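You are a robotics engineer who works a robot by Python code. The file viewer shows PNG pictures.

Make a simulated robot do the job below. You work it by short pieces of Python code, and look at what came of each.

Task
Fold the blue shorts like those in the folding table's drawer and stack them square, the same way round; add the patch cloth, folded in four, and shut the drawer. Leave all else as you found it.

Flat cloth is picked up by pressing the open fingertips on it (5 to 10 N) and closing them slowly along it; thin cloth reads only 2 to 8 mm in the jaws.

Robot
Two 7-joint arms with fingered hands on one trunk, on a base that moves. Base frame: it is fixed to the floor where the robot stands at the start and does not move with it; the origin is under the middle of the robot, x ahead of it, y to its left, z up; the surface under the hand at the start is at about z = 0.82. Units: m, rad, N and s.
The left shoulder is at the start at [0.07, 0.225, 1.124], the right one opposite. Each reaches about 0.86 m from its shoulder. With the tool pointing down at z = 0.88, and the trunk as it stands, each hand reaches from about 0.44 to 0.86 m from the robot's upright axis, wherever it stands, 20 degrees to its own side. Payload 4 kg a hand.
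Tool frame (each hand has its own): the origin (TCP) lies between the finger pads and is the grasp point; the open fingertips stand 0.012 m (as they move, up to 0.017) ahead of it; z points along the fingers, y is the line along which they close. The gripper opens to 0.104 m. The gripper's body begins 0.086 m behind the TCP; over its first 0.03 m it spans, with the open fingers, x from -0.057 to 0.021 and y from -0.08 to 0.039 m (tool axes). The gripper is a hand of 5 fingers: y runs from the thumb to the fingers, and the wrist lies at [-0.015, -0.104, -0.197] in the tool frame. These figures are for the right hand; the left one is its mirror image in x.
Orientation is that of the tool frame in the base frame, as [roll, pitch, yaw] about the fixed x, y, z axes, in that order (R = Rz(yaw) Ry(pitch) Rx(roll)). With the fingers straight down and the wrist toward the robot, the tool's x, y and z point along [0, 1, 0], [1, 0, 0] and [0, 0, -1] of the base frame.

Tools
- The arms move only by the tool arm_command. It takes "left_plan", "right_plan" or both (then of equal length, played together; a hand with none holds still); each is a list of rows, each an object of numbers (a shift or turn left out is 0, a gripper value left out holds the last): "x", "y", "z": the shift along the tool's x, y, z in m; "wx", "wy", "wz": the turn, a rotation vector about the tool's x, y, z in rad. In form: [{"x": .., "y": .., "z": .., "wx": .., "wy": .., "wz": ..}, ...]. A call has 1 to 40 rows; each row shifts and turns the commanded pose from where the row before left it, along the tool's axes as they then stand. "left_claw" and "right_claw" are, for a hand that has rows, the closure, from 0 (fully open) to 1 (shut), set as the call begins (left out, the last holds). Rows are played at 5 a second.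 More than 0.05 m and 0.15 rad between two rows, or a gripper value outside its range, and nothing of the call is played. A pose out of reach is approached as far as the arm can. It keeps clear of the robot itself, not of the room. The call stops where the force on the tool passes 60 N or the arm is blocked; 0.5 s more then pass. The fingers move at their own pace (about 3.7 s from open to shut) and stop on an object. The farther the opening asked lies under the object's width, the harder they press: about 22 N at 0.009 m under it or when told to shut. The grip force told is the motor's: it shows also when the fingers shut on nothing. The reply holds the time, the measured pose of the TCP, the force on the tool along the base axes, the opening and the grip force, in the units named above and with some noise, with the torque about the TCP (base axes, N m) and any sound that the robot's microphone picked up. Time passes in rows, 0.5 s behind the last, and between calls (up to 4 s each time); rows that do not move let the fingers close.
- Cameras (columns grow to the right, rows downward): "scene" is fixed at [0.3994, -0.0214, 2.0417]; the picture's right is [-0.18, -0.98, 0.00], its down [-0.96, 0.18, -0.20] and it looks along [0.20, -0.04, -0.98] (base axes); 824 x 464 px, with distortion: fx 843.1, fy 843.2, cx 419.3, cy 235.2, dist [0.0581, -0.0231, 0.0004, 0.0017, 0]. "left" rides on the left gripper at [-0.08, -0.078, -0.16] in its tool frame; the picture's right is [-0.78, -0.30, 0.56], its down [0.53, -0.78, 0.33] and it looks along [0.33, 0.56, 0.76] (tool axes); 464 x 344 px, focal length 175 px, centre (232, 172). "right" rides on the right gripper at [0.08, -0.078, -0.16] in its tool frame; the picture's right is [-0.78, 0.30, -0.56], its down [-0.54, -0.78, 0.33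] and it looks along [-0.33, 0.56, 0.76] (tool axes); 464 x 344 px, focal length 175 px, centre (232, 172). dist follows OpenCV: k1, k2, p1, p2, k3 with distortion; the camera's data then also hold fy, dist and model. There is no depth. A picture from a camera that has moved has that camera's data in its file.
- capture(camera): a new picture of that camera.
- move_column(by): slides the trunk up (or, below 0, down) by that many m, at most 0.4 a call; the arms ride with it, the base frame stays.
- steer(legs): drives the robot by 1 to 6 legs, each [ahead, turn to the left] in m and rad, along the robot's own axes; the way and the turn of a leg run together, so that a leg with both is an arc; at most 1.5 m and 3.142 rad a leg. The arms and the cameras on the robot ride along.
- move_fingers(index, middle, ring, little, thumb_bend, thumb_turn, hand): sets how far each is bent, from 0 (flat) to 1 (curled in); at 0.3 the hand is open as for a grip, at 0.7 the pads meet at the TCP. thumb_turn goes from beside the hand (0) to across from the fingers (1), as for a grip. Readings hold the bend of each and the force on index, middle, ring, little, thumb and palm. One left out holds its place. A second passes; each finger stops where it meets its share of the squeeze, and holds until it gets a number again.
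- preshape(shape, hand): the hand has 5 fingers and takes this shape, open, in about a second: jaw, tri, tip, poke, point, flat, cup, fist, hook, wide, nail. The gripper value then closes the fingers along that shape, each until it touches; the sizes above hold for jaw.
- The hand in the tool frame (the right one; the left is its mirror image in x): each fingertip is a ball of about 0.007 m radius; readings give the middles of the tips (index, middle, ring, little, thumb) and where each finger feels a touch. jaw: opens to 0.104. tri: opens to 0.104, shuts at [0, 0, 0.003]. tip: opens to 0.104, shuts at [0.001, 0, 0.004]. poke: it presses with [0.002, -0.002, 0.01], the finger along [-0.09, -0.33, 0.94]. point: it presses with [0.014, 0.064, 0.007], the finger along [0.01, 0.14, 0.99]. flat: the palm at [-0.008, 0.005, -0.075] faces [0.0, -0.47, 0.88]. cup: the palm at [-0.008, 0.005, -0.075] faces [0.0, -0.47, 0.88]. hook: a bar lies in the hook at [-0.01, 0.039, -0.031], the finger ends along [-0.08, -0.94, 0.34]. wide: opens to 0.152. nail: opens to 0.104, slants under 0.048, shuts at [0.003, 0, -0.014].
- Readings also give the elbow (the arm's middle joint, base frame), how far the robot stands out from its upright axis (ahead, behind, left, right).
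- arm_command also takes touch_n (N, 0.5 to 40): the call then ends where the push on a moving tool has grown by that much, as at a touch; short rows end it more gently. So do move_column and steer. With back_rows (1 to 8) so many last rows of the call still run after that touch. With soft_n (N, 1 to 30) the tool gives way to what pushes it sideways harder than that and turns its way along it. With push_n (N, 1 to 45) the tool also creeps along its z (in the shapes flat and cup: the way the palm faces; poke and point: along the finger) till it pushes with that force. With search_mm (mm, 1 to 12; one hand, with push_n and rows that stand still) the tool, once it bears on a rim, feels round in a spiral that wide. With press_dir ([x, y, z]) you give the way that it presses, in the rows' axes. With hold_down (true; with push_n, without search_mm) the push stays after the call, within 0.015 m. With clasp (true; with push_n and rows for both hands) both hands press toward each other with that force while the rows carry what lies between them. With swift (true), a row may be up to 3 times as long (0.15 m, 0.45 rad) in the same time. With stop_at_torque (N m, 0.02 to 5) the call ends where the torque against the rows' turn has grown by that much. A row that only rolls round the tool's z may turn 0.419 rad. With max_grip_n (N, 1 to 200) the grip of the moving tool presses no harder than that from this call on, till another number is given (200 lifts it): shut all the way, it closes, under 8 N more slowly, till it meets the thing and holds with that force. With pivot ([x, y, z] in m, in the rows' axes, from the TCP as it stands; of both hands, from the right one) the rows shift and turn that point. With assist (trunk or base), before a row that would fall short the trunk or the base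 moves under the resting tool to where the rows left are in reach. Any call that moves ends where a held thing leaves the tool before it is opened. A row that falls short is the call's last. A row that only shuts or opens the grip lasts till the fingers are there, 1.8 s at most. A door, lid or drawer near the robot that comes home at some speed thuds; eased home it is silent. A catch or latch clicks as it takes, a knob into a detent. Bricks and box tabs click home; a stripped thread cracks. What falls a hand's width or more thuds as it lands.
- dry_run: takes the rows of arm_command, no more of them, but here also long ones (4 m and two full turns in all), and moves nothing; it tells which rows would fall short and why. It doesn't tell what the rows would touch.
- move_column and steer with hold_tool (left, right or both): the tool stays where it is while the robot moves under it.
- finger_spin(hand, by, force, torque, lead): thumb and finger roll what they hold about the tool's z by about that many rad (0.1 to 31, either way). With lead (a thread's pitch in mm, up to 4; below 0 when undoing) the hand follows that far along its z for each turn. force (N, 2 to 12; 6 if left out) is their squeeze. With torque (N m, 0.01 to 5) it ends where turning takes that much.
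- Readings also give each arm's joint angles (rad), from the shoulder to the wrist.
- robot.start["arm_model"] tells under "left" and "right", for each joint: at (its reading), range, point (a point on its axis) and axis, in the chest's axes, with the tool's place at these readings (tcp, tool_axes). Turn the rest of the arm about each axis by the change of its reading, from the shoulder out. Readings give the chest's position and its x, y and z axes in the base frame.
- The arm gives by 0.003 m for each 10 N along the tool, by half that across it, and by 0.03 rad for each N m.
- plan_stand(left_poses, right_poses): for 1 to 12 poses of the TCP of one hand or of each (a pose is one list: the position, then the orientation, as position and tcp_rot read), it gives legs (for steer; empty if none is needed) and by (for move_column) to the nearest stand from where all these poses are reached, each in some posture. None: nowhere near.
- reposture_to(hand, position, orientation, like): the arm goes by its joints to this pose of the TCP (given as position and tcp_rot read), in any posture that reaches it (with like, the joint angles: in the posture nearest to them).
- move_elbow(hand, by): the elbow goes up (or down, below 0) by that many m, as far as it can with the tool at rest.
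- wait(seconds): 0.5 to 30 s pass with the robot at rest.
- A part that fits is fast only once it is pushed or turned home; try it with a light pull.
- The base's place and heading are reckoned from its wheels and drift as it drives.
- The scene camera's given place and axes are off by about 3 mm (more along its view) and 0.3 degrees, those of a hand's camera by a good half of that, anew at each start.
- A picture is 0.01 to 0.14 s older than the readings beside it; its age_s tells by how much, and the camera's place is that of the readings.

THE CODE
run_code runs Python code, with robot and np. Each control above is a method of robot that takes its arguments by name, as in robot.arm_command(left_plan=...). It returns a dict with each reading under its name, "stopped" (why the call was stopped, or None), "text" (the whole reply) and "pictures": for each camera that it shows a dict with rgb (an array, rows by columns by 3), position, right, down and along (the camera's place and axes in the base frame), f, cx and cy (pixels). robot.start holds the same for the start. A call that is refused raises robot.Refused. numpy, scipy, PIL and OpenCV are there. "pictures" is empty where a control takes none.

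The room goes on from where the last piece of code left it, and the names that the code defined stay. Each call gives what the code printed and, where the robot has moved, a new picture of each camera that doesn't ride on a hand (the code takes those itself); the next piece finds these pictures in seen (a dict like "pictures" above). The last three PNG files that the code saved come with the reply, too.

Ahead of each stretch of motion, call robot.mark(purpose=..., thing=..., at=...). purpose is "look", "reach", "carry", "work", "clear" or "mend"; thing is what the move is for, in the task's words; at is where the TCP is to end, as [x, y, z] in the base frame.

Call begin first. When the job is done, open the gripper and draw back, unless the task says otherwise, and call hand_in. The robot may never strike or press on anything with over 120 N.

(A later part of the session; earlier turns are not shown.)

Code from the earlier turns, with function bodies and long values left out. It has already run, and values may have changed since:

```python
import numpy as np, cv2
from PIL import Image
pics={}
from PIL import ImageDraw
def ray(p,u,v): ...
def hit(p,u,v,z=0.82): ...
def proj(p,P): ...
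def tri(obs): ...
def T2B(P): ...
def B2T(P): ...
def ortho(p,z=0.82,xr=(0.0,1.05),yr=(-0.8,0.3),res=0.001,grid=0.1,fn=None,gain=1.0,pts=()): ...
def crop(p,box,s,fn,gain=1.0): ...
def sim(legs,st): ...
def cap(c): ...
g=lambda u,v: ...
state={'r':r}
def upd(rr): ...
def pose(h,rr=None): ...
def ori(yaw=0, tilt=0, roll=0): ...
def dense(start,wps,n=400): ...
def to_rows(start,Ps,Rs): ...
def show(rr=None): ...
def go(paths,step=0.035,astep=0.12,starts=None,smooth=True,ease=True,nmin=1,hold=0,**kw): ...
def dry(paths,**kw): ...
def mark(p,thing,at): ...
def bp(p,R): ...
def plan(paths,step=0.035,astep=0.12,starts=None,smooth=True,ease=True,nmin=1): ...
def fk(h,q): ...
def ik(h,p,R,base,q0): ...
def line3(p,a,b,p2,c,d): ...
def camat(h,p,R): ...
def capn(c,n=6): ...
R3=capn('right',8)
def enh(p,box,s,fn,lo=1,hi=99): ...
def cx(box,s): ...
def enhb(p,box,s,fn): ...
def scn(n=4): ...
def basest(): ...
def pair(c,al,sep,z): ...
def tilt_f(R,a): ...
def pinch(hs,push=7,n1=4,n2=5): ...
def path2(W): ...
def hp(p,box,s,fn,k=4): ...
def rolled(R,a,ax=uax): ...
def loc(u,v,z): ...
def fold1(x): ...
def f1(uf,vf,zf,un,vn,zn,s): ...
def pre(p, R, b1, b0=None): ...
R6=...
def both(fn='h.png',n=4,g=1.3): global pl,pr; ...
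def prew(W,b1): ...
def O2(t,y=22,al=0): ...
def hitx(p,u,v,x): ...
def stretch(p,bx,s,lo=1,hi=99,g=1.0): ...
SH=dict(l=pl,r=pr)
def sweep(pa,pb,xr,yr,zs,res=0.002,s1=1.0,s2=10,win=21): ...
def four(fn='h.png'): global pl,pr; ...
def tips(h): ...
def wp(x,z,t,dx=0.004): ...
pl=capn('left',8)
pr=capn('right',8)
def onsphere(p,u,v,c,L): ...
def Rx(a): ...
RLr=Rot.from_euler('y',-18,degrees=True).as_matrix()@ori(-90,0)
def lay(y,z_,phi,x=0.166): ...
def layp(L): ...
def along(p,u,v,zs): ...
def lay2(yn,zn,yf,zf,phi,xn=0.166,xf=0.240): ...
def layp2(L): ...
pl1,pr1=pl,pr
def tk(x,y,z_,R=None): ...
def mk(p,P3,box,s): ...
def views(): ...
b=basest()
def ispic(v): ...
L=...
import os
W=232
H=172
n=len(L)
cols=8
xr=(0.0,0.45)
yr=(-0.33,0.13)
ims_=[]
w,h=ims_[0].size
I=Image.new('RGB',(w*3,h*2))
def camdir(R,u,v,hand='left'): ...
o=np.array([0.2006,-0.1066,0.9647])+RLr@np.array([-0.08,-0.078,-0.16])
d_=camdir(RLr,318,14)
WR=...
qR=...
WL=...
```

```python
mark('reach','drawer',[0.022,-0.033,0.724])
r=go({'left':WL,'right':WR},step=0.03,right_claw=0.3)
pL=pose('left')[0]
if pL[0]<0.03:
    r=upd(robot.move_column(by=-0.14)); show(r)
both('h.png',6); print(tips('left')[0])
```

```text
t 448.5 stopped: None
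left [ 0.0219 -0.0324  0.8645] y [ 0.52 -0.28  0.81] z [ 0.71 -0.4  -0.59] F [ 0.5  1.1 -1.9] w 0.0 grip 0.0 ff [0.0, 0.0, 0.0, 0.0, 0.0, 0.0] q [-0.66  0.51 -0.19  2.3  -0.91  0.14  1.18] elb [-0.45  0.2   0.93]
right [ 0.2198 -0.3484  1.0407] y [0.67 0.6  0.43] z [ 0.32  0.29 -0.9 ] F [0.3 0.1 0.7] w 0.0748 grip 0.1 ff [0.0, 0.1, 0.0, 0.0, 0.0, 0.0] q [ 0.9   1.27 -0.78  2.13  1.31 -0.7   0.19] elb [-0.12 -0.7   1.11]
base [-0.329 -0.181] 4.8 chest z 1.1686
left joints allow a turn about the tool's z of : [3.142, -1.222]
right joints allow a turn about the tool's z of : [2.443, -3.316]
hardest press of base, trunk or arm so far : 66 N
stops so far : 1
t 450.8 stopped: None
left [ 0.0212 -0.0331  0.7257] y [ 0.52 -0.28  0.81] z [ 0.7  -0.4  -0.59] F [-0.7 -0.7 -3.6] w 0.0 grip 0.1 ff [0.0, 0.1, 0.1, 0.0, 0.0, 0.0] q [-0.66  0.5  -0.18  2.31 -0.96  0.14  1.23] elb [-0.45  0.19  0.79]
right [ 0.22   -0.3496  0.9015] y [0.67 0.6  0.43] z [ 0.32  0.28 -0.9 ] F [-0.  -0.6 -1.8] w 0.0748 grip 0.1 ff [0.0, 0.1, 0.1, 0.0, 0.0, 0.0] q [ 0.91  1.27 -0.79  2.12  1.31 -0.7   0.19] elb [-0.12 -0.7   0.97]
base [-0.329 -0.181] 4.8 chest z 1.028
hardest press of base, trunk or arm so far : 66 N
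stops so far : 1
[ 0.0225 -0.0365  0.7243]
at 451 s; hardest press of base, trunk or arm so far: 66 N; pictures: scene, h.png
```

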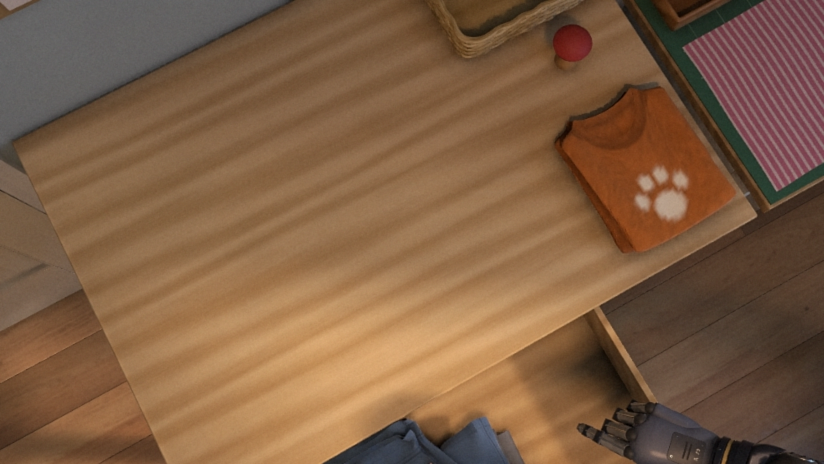

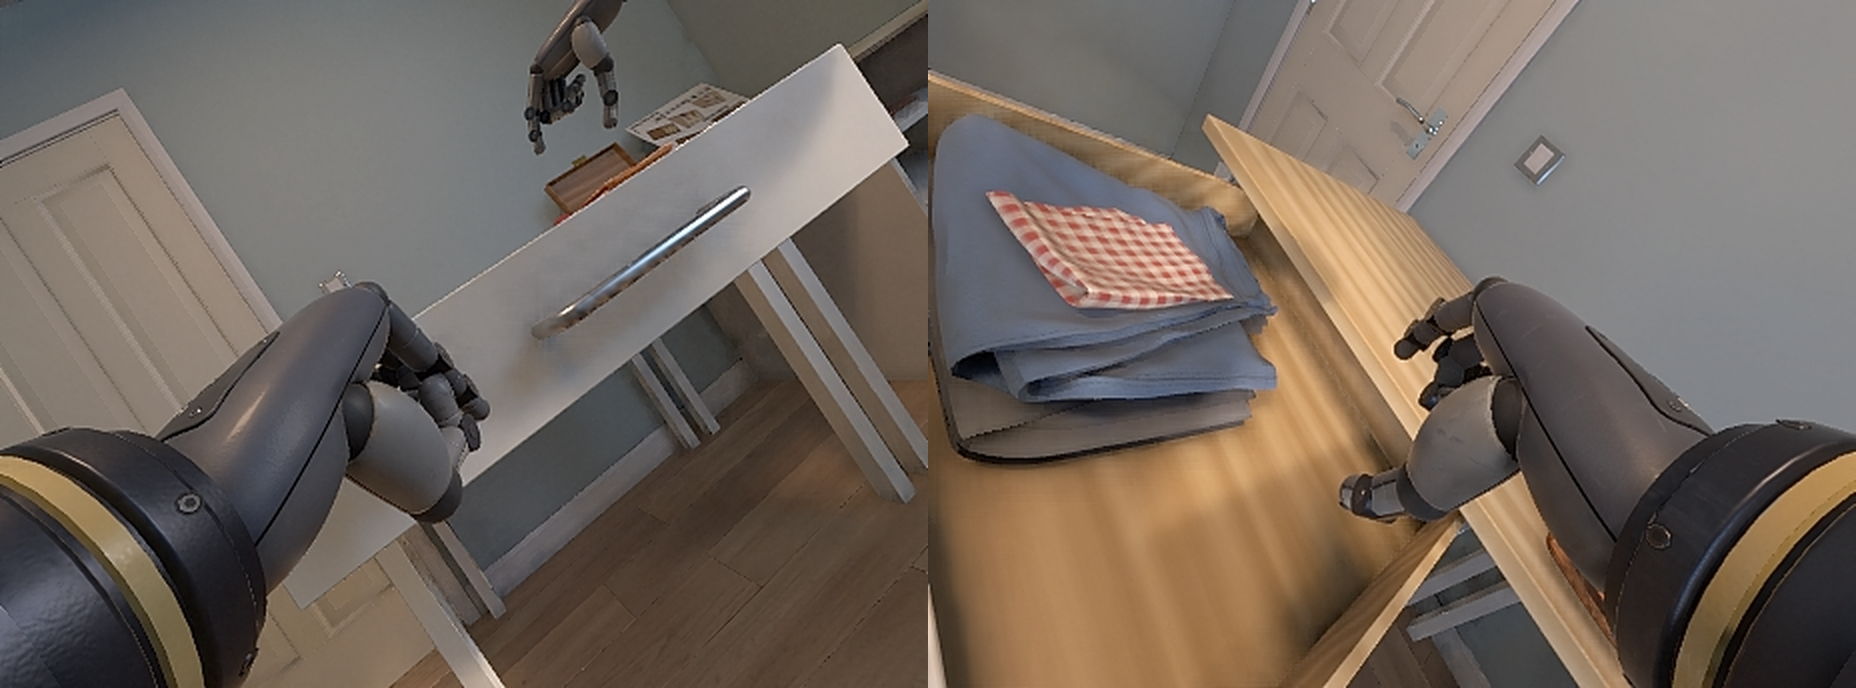

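```python
print('tube left end',along(pr,(988-928)/2,193/2,[0.765,0.775,0.785,0.795]).tolist())
print('tube right end top',along(pr,(1088-928)/2,289/2,[0.765,0.775,0.785,0.795]).tolist())
for nm,(u,v) in {'top':(440,302),'bottom':(480,478),'top r':(838,44),'bot r':(908,146)}.items():
    print(nm,hitx(pl,u/2,v/2,0.055))
WP=[(np.array([0.048,-0.035,0.722]),ori(-28,59)),(np.array([0.15,-0.035,0.719]),ori(-22,66)),(np.array([0.29,-0.035,0.717]),ori(-16,72)),(np.array([0.385,-0.035,0.716]),ori(-13,74))]
dry({'left':WP},step=0.02)
```

```text
tube left end [[0.129, -0.033, 0.765], [0.126, -0.047, 0.775], [0.124, -0.061, 0.785], [0.121, -0.075, 0.795]]
tube right end top [[0.168, -0.132, 0.765], [0.163, -0.143, 0.775], [0.159, -0.153, 0.785], [0.155, -0.163, 0.795]]
top [ 0.055      -0.05904855  0.78938339]
bottom [ 0.055      -0.0166805   0.68156562]
top r [ 0.055      -0.46871947  0.79052234]
bot r [ 0.055      -0.46973432  0.68525316]
rows 20
every row is in reach
left fingertips at the last pose, as now bent (base frame): [[0.38, 0.088, 0.716], [0.329, 0.095, 0.725], [0.319, 0.11, 0.725], [0.312, 0.121, 0.724], [0.337, 0.08, 0.724]]
at 451 s; hardest press of base, trunk or arm so far: 66 N; pictures: scene
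```

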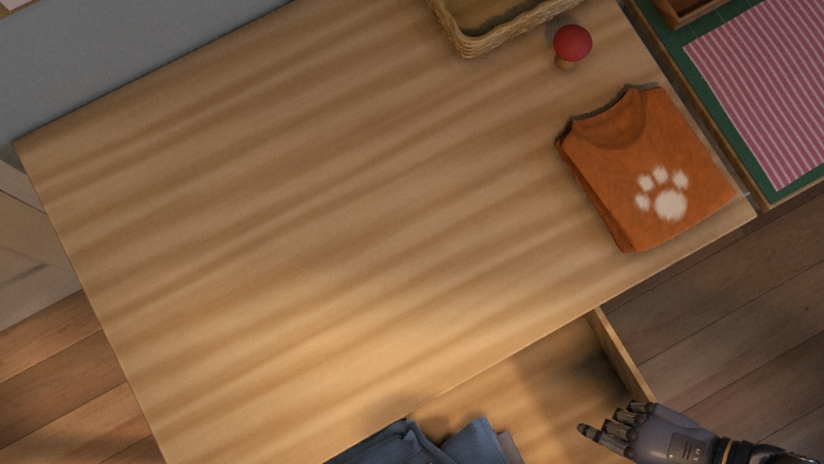

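```python
mark('work','drawer',[0.415,-0.035,0.716])
r=go({'left':[(np.array([0.034,-0.034,0.724]),ori(-29,57)),(np.array([0.052,-0.035,0.722]),ori(-28,60))]},step=0.009,astep=0.05,ease=False)
r=go({'left':[WP[1],(np.array([0.27,-0.035,0.717]),ori(-17,71))]},step=0.02)
both('h.png',6); print(tips('left')[0])
```

```text
t 452.0 stopped: None
left [ 0.0516 -0.0351  0.7221] y [ 0.44 -0.24  0.87] z [ 0.76 -0.41 -0.5 ] F [-3.8  0.9 -3.6] w 0.0 grip 0.2 ff [2.7, 0.1, 0.1, 0.0, 0.0, 0.0] q [-0.58  0.33 -0.14  2.18 -0.92  0.31  1.13] elb [-0.44  0.14  0.76]
right [ 0.2199 -0.3494  0.901 ] y [0.67 0.6  0.43] z [ 0.32  0.28 -0.9 ] F [ 0.1 -0.3 -1.7] w 0.0748 grip 0.1 ff [0.1, 0.0, 0.0, 0.1, 0.0, 0.0] q [ 0.91  1.27 -0.79  2.12  1.31 -0.7   0.19] elb [-0.12 -0.7   0.97]
base [-0.329 -0.181] 4.8 chest z 1.028
left_touch : [[0.0017, -0.0012, 0.0097], None, None, None, None]
left joints allow a turn about the tool's z of : [3.665, -1.047]
hardest press of base, trunk or arm so far : 66 N
stops so far : 1
t 454.7 stopped: None
left [ 0.2708 -0.0348  0.7174] y [ 0.31 -0.1   0.95] z [ 0.9  -0.27 -0.33] F [-4.5  3.1 -2.9] w 0.0 grip 0.1 ff [2.6, 0.0, 0.0, 0.1, 0.0, 0.0] q [ 0.04 -0.03 -0.09  1.54 -0.76  0.42  0.79] elb [-0.25  0.05  0.7 ]
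right [ 0.2198 -0.3496  0.9008] y [0.67 0.6  0.43] z [ 0.32  0.28 -0.9 ] F [-0.7  0.3 -1.2] w 0.0748 grip 0.0 ff [0.0, 0.1, 0.0, 0.0, 0.0, 0.0] q [ 0.91  1.27 -0.79  2.12  1.31 -0.7   0.19] elb [-0.12 -0.7   0.97]
base [-0.329 -0.181] 4.8 chest z 1.0284
left_touch : [[0.0017, -0.0064, 0.0071], None, None, None, None]
left joints allow a turn about the tool's z of : [4.712, -0.175]
hardest press of base, trunk or arm so far : 66 N
stops so far : 1
[ 0.2686 -0.0384  0.7119]
at 455 s; hardest press of base, trunk or arm so far: 66 N; pictures: scene, h.png
```

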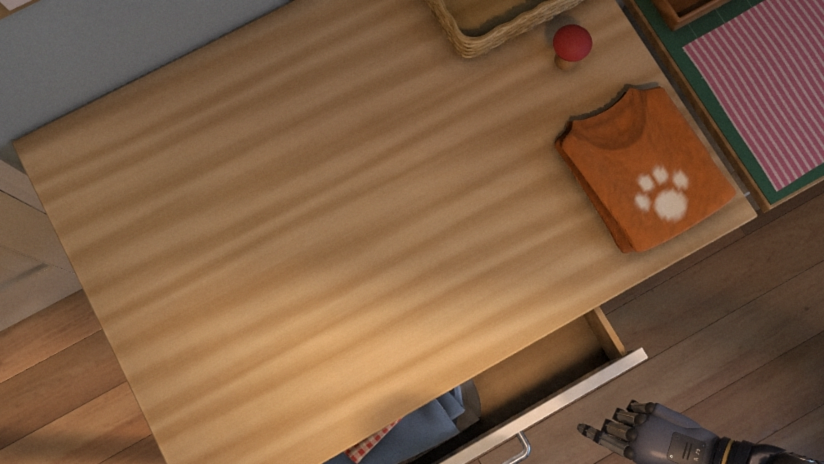

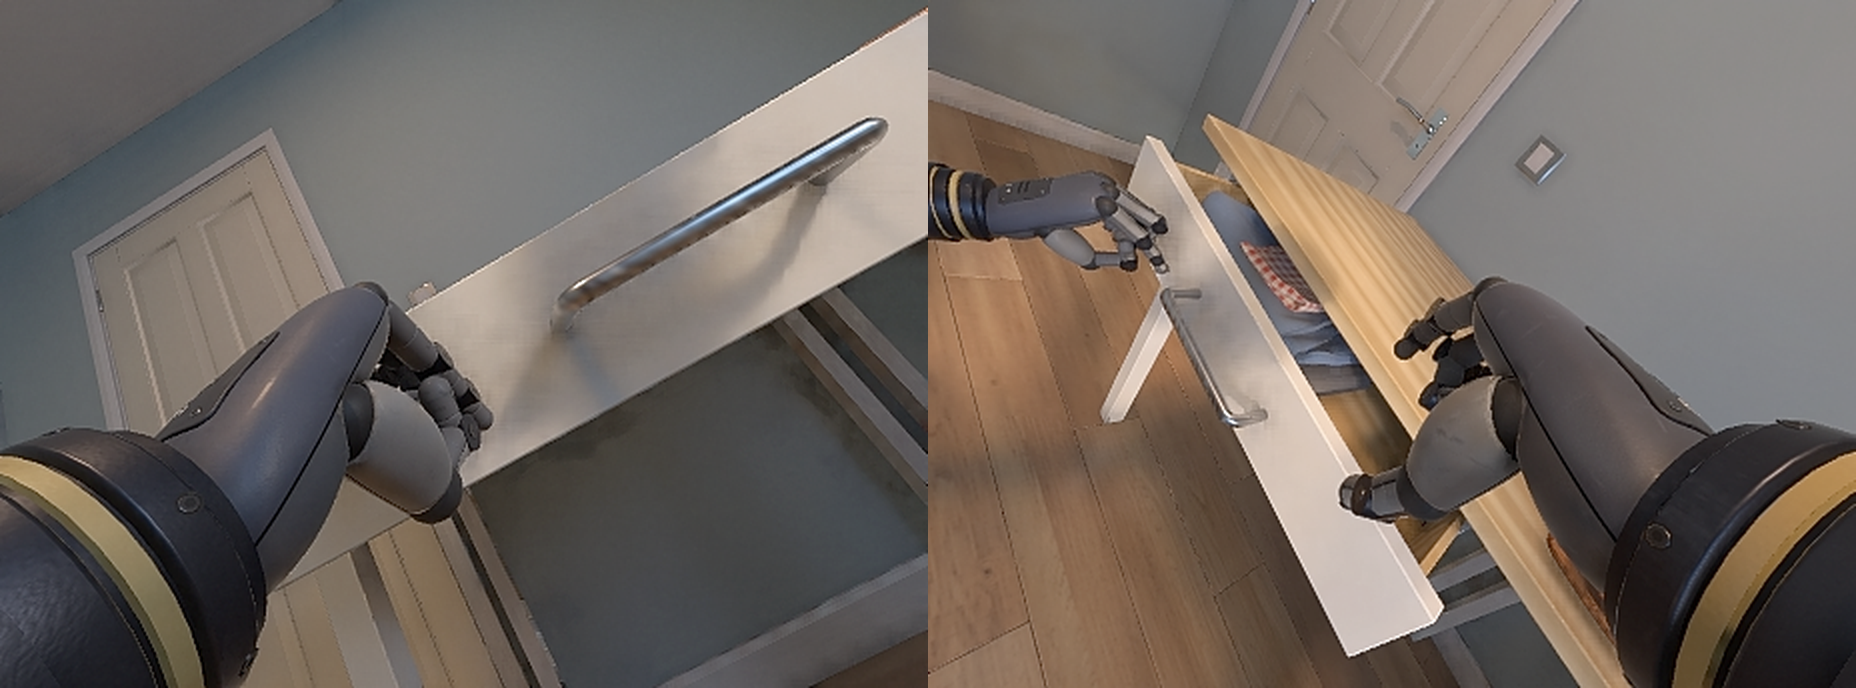

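```python
r=go({'left':[(np.array([0.398,-0.035,0.716]),ori(-12,76))]},step=0.018)
r=go({'left':[(np.array([0.440,-0.035,0.716]),ori(-11,77))]},step=0.004,ease=False,touch_n=6)
print(r['text'][:600])
both('h.png',6); print(tips('left')[0])
```

```text
t 456.8 stopped: None
left [ 0.3973 -0.035   0.7155] y [ 0.24 -0.05  0.97] z [ 0.95 -0.2  -0.24] F [-4.9  1.1 -5.7] w 0.0 grip 0.0 ff [2.4, 0.0, 0.0, 0.0, 0.0, 0.0] q [ 0.48 -0.04 -0.19  0.89 -0.14  0.62  0.2 ] elb [-0.11  0.05  0.74]
right [ 0.2201 -0.3494  0.901 ] y [0.67 0.6  0.43] z [ 0.32  0.28 -0.9 ] F [-0.2  1.3 -1.3] w 0.0748 grip 0.1 ff [0.0, 0.0, 0.0, 0.0, 0.1, 0.0] q [ 0.9   1.27 -0.79  2.12  1.31 -0.7   0.19] elb [-0.12 -0.7   0.97]
base [-0.329 -0.181] 4.8 chest z 1.029
left_touch : [[0.0019, -0.0056, 0.0081], None, None, None, None]
left joints allow a turn about the tool's z of : [4.887, -0.349]
hardest press of base, trunk or arm so far : 66 N
stops so far : 1
t 458.9 stopped: stopped in row 8 (left hand): the force on the tool changed by as much as was asked; the commanded pose now lies on the row's line, as far along as the tool got
left [ 0.4195 -0.0346  0.7163] y [ 0.23 -0.05  0.97] z [ 0.95 -0.19 -0.23] F [-3.3  3.4 -4. ] w 0.0 grip 0.1 ff [2.9, 0.0, 0.0, 0.0, 0.0, 0.0] q [ 0.58 -0.03 -0.27  0.72  0.02  0.69  0.12] elb [-0.08  0.06  0.76]
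right [ 0.2199 -0.3495  0.9008] y [0.67 0.6  0.43] z [ 0.32  0.29 -0.9 ] F [ 0.5  0.8 -1.7] w 0.0748 grip 0.1 ff [0.1, 0.0, 0.0, 0.0, 0.0, 0.0] q [ 0.91  1.27 -0.79  2.12  1.31 -0.7   0.19] elb [-0.12 -0.7   0.97]
base [-0.328 -0.181] 4.8 chest z 1.0284
left_touch : [[0.0016, -0.0087, 0.0061], None, None, None, None]
left joints allow a turn about the tool's z of : [4.887, -0.524]
heard : thud
hardest press of base, trunk or arm so far : 66 N
stops so far : 1
stopped in row 8 (left hand) : the force on the tool changed by as much as was asked; the commanded pose now lies on the row's line, as far along as the tool got
clock: 458.9
left_position: [0.4087, 0.1005, 0.7163]
left_tcp_rot: [1.806, -0.003, 1.694]
left_ft_force: [-4.2, 2.2, -4.0]
left_torque: [0.18, -0.6, -0.2]
left_gripper_width: 0.0
left_finger_force: 0.1
left_shape: poke
left_bend: [0.75, 0.93, 0.95, 0.96, 1.0, 1.0]
left_finger forces: [2.9, 0.0, 0.0, 0.0, 0.0, 0.0]
left_fingertips: [[-0.0036, -0.0092, -0.0007], [0.0089, -0.0036, -0.0466], [0.025, -0.007, -0.0549], [0.0369, -0.0084, -0.0606], [-0.0058, -0.003, -0.041]]
left_touch: [[0.0016, -0.0087, 0.0061], -, -, -, -]
left_joint angles: [0.585, -0.028, -0.274, 0.721, 0.016, 0.689, 0.119]
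left_
[ 0.416  -0.0375  0.7075]
at 459 s; hardest press of base, trunk or arm so far: 66 N; pictures: scene, h.png
```

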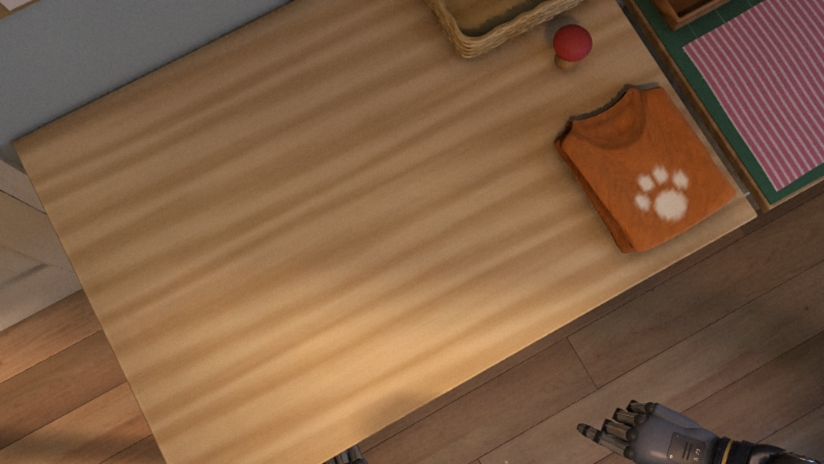

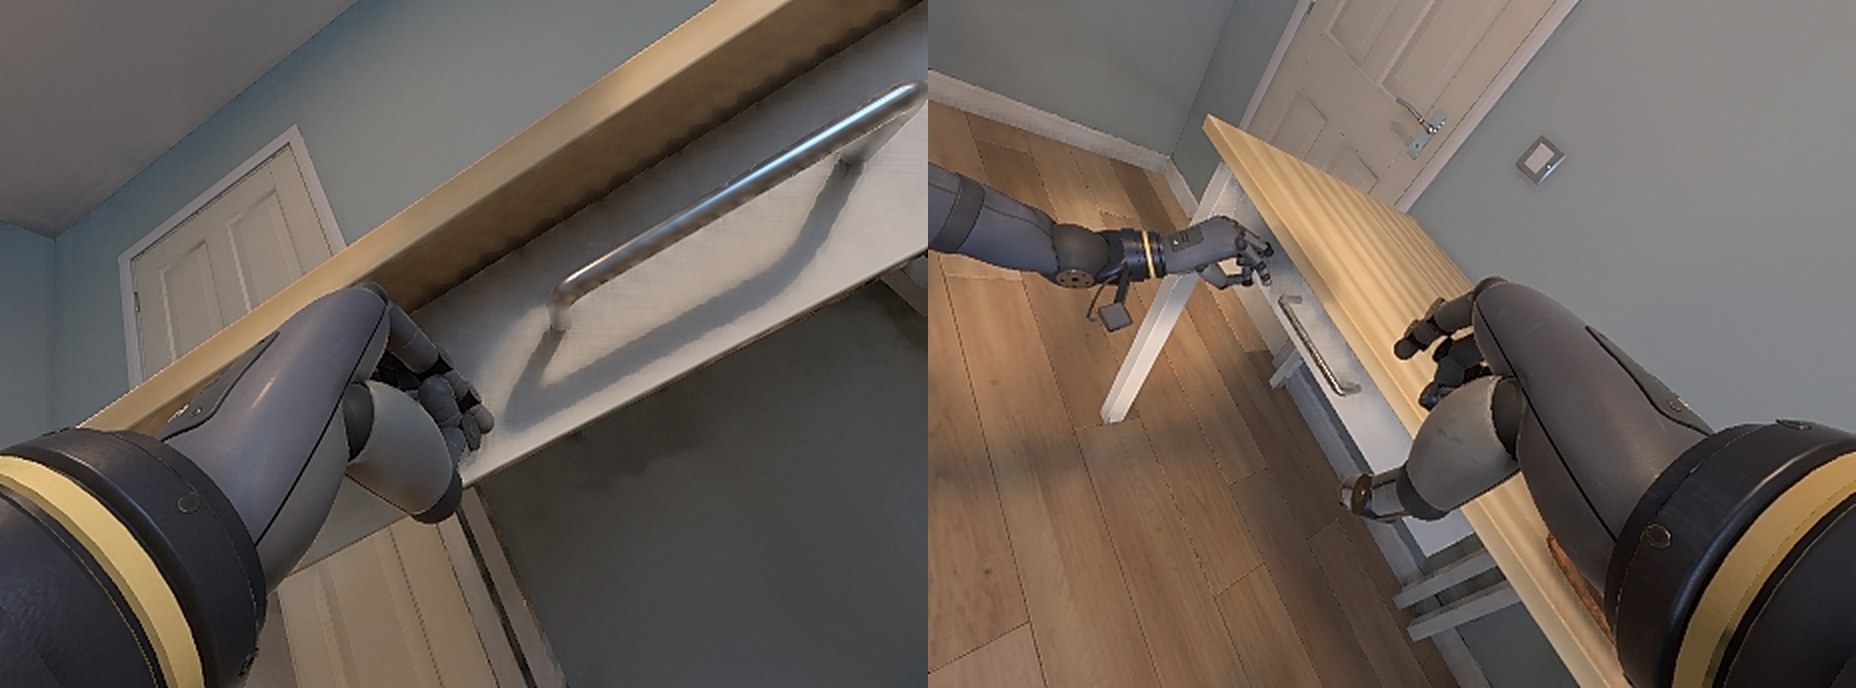

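```python
mark('clear','drawer',[0.22,0.0,0.76])
P={'left':[(np.array([0.35,-0.03,0.718]),ori(-13,75)),(np.array([0.22,0.0,0.76]),ori(-15,65))],'right':[(np.array([0.21,-0.35,0.903]),ori(41,28)),(np.array([0.18,-0.355,0.905]),ori(38,34))]}
r=go(P,step=0.03,right_claw=0.0)
r=upd(robot.preshape(shape='jaw',hand='left')); show(r)
both('h.png',8)
ps=scn(6)
S0=pics['scene']['rgb'].astype(np.uint8); S_=np.asarray(ps['rgb']).astype(np.uint8)
I=Image.new('RGB',(824*2,464)); I.paste(Image.fromarray(S0),(0,0)); I.paste(Image.fromarray(S_),(824,0)); I.save('s.png')
```

```text
t 461.2 stopped: None
left [ 2.204e-01 -6.000e-04  7.588e-01] y [ 0.4  -0.1   0.91] z [ 0.88 -0.23 -0.42] F [ 1.2  0.2 -3.7] w 0.0 grip 0.0 ff [0.1, 0.0, 0.1, 0.1, 0.0, 0.0] q [-0.08  0.29 -0.26  1.91  0.06  0.04  0.21] elb [-0.29  0.14  0.71]
right [ 0.1799 -0.3545  0.9046] y [0.65 0.51 0.56] z [ 0.44  0.34 -0.83] F [-0.1  1.2 -0.9] w 0.1016 grip 0.0 ff [0.1, 0.1, 0.0, 0.0, 0.0, 0.0] q [ 0.7   1.49 -0.75  2.34  0.9  -0.42  0.64] elb [-0.17 -0.72  1.01]
base [-0.329 -0.181] 4.8 chest z 1.0284
left joints allow a turn about the tool's z of : [2.269, -0.524]
right joints allow a turn about the tool's z of : [2.269, 0.0]
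hardest press of base, trunk or arm so far : 66 N
stops so far : 1
t 462.1 stopped: None
left [ 0.2208 -0.0009  0.7588] y [ 0.4  -0.1   0.91] z [ 0.88 -0.23 -0.42] F [ 1.2  0.2 -3.5] w 0.094 grip 0.1 ff [0.0, 0.0, 0.0, 0.0, 0.2, 0.1] q [-0.08  0.29 -0.26  1.9   0.06  0.04  0.21] elb [-0.29  0.14  0.71]
right [ 0.1799 -0.3548  0.9047] y [0.65 0.51 0.56] z [ 0.44  0.34 -0.83] F [-0.1  1.3 -0.8] w 0.1016 grip 0.0 ff [0.1, 0.1, 0.0, 0.0, 0.0, 0.1] q [ 0.7   1.49 -0.75  2.33  0.9  -0.42  0.63] elb [-0.17 -0.72  1.01]
base [-0.329 -0.181] 4.8 chest z 1.0284
hardest press of base, trunk or arm so far : 66 N
stops so far : 1
at 465 s; hardest press of base, trunk or arm so far: 66 N; pictures: scene, h.png, s.png
```

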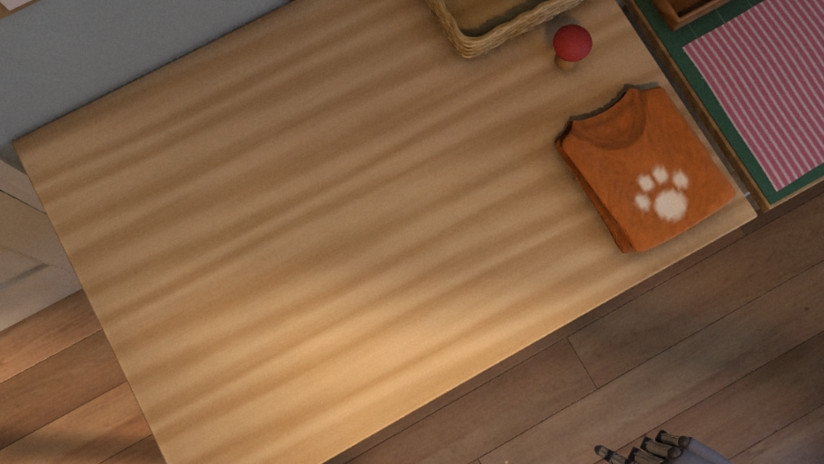

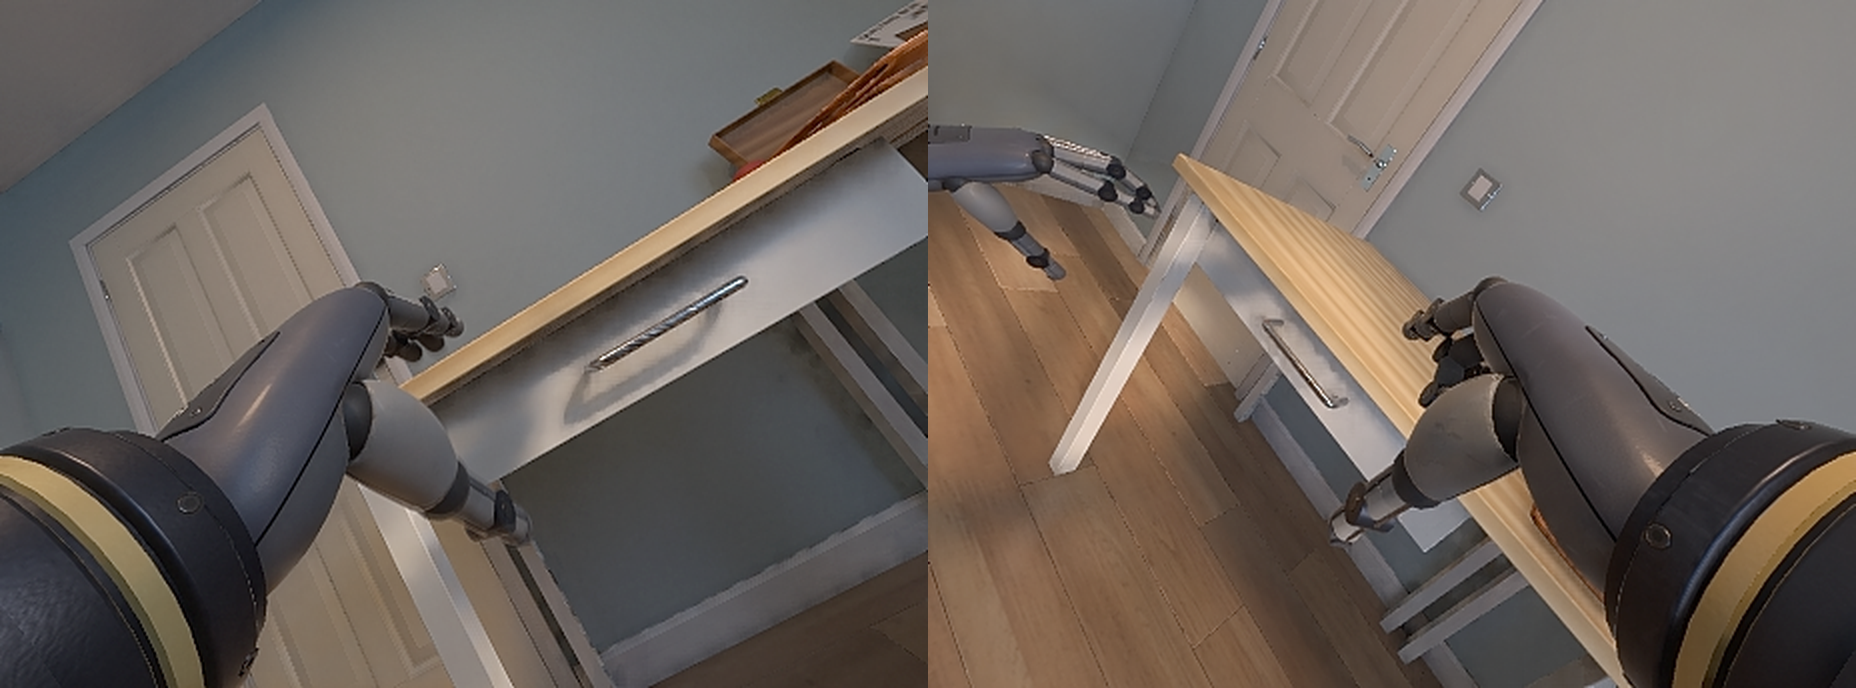

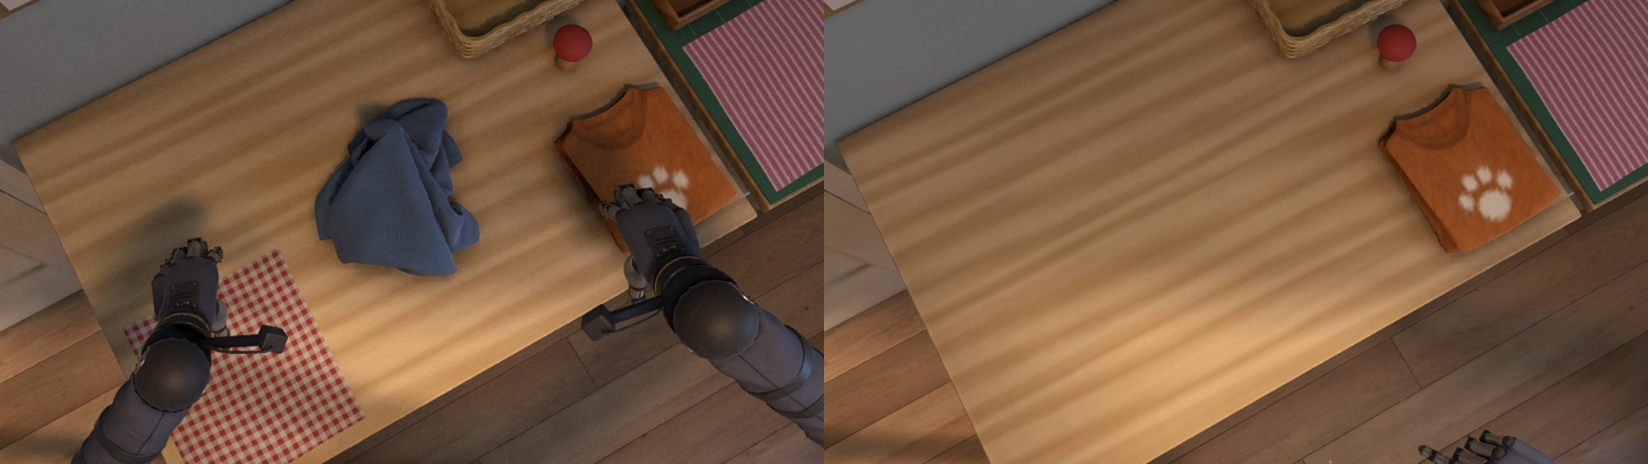

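```python
for nm,a_,b_ in [('bar right end',(741/2,283/2),((1331-928)/2,404/2)),('bar left end',(600/2,363/2),((1266-928)/2,324/2))]:
    X,e=tri([(pl,*a_),(pr,*b_)]); print(nm,B2T(X).round(4),e)
print('bar on z=0.7376',along(pr,(1297-928)/2,364/2,[0.7376]))
print('table edge',along(pr,(1183-928)/2,153/2,[0.82]))
a=stretch(pl,(270,110,400,220),7); b=stretch(pr,(120,90,280,290),4)
I=Image.new('RGB',(a.width+b.width,max(a.height,b.height))); I.paste(a,(0,0)); I.paste(b,(a.width,0)); I.save('a.png')
```

```text
bar right end [ 0.3941 -0.2592  0.7363] [0.0004 0.0004]
bar left end [ 0.3893 -0.1067  0.7382] [0.0008 0.0008]
bar on z=0.7376 [[ 0.389 -0.185  0.738]]
table edge [[0.387 0.21  0.82 ]]
at 465 s; hardest press of base, trunk or arm so far: 66 N; pictures: a.png
```

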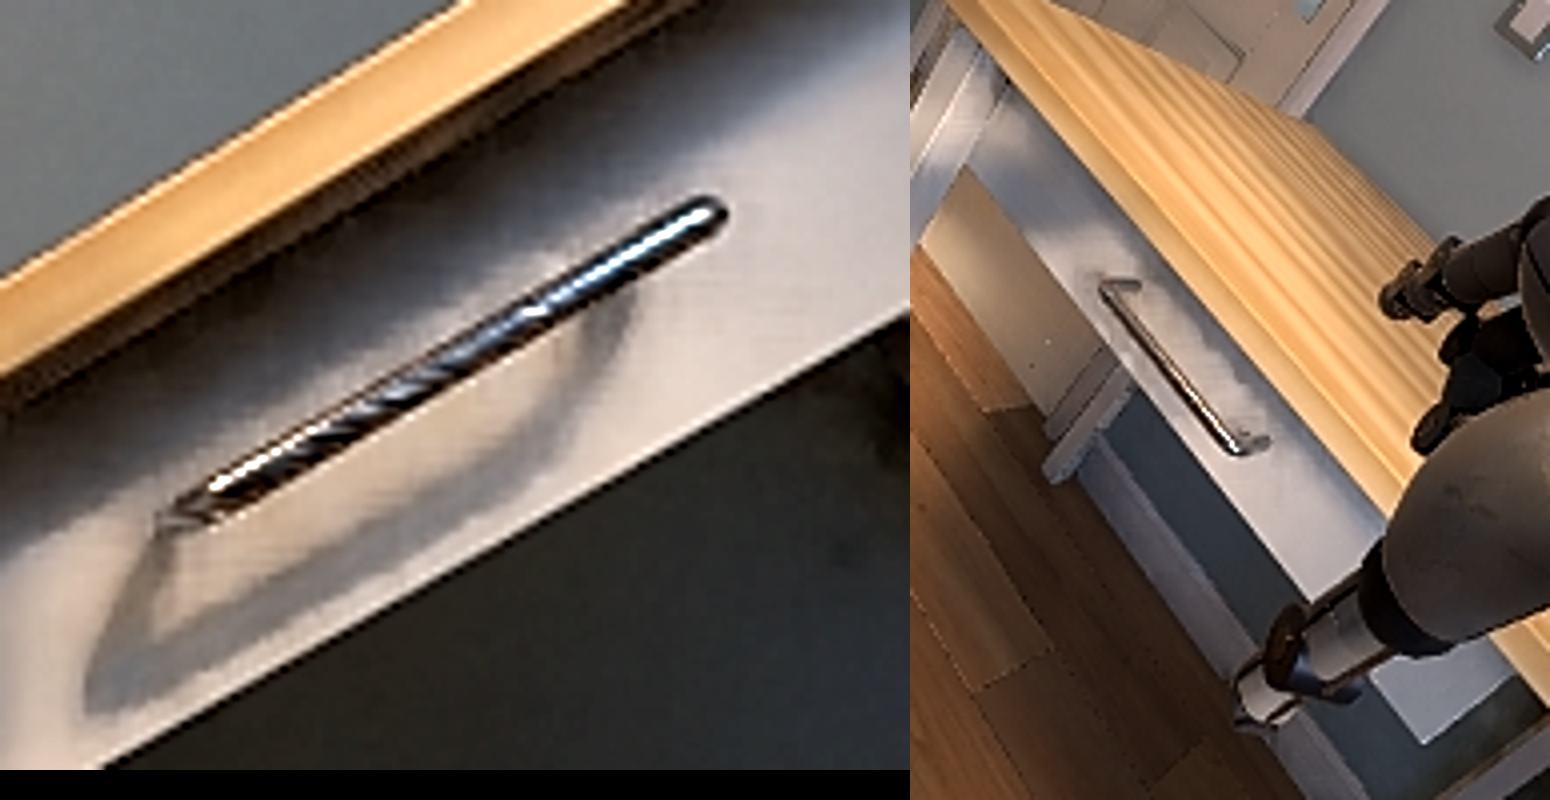

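Request:
hand_in()

```text
Handed in.
```

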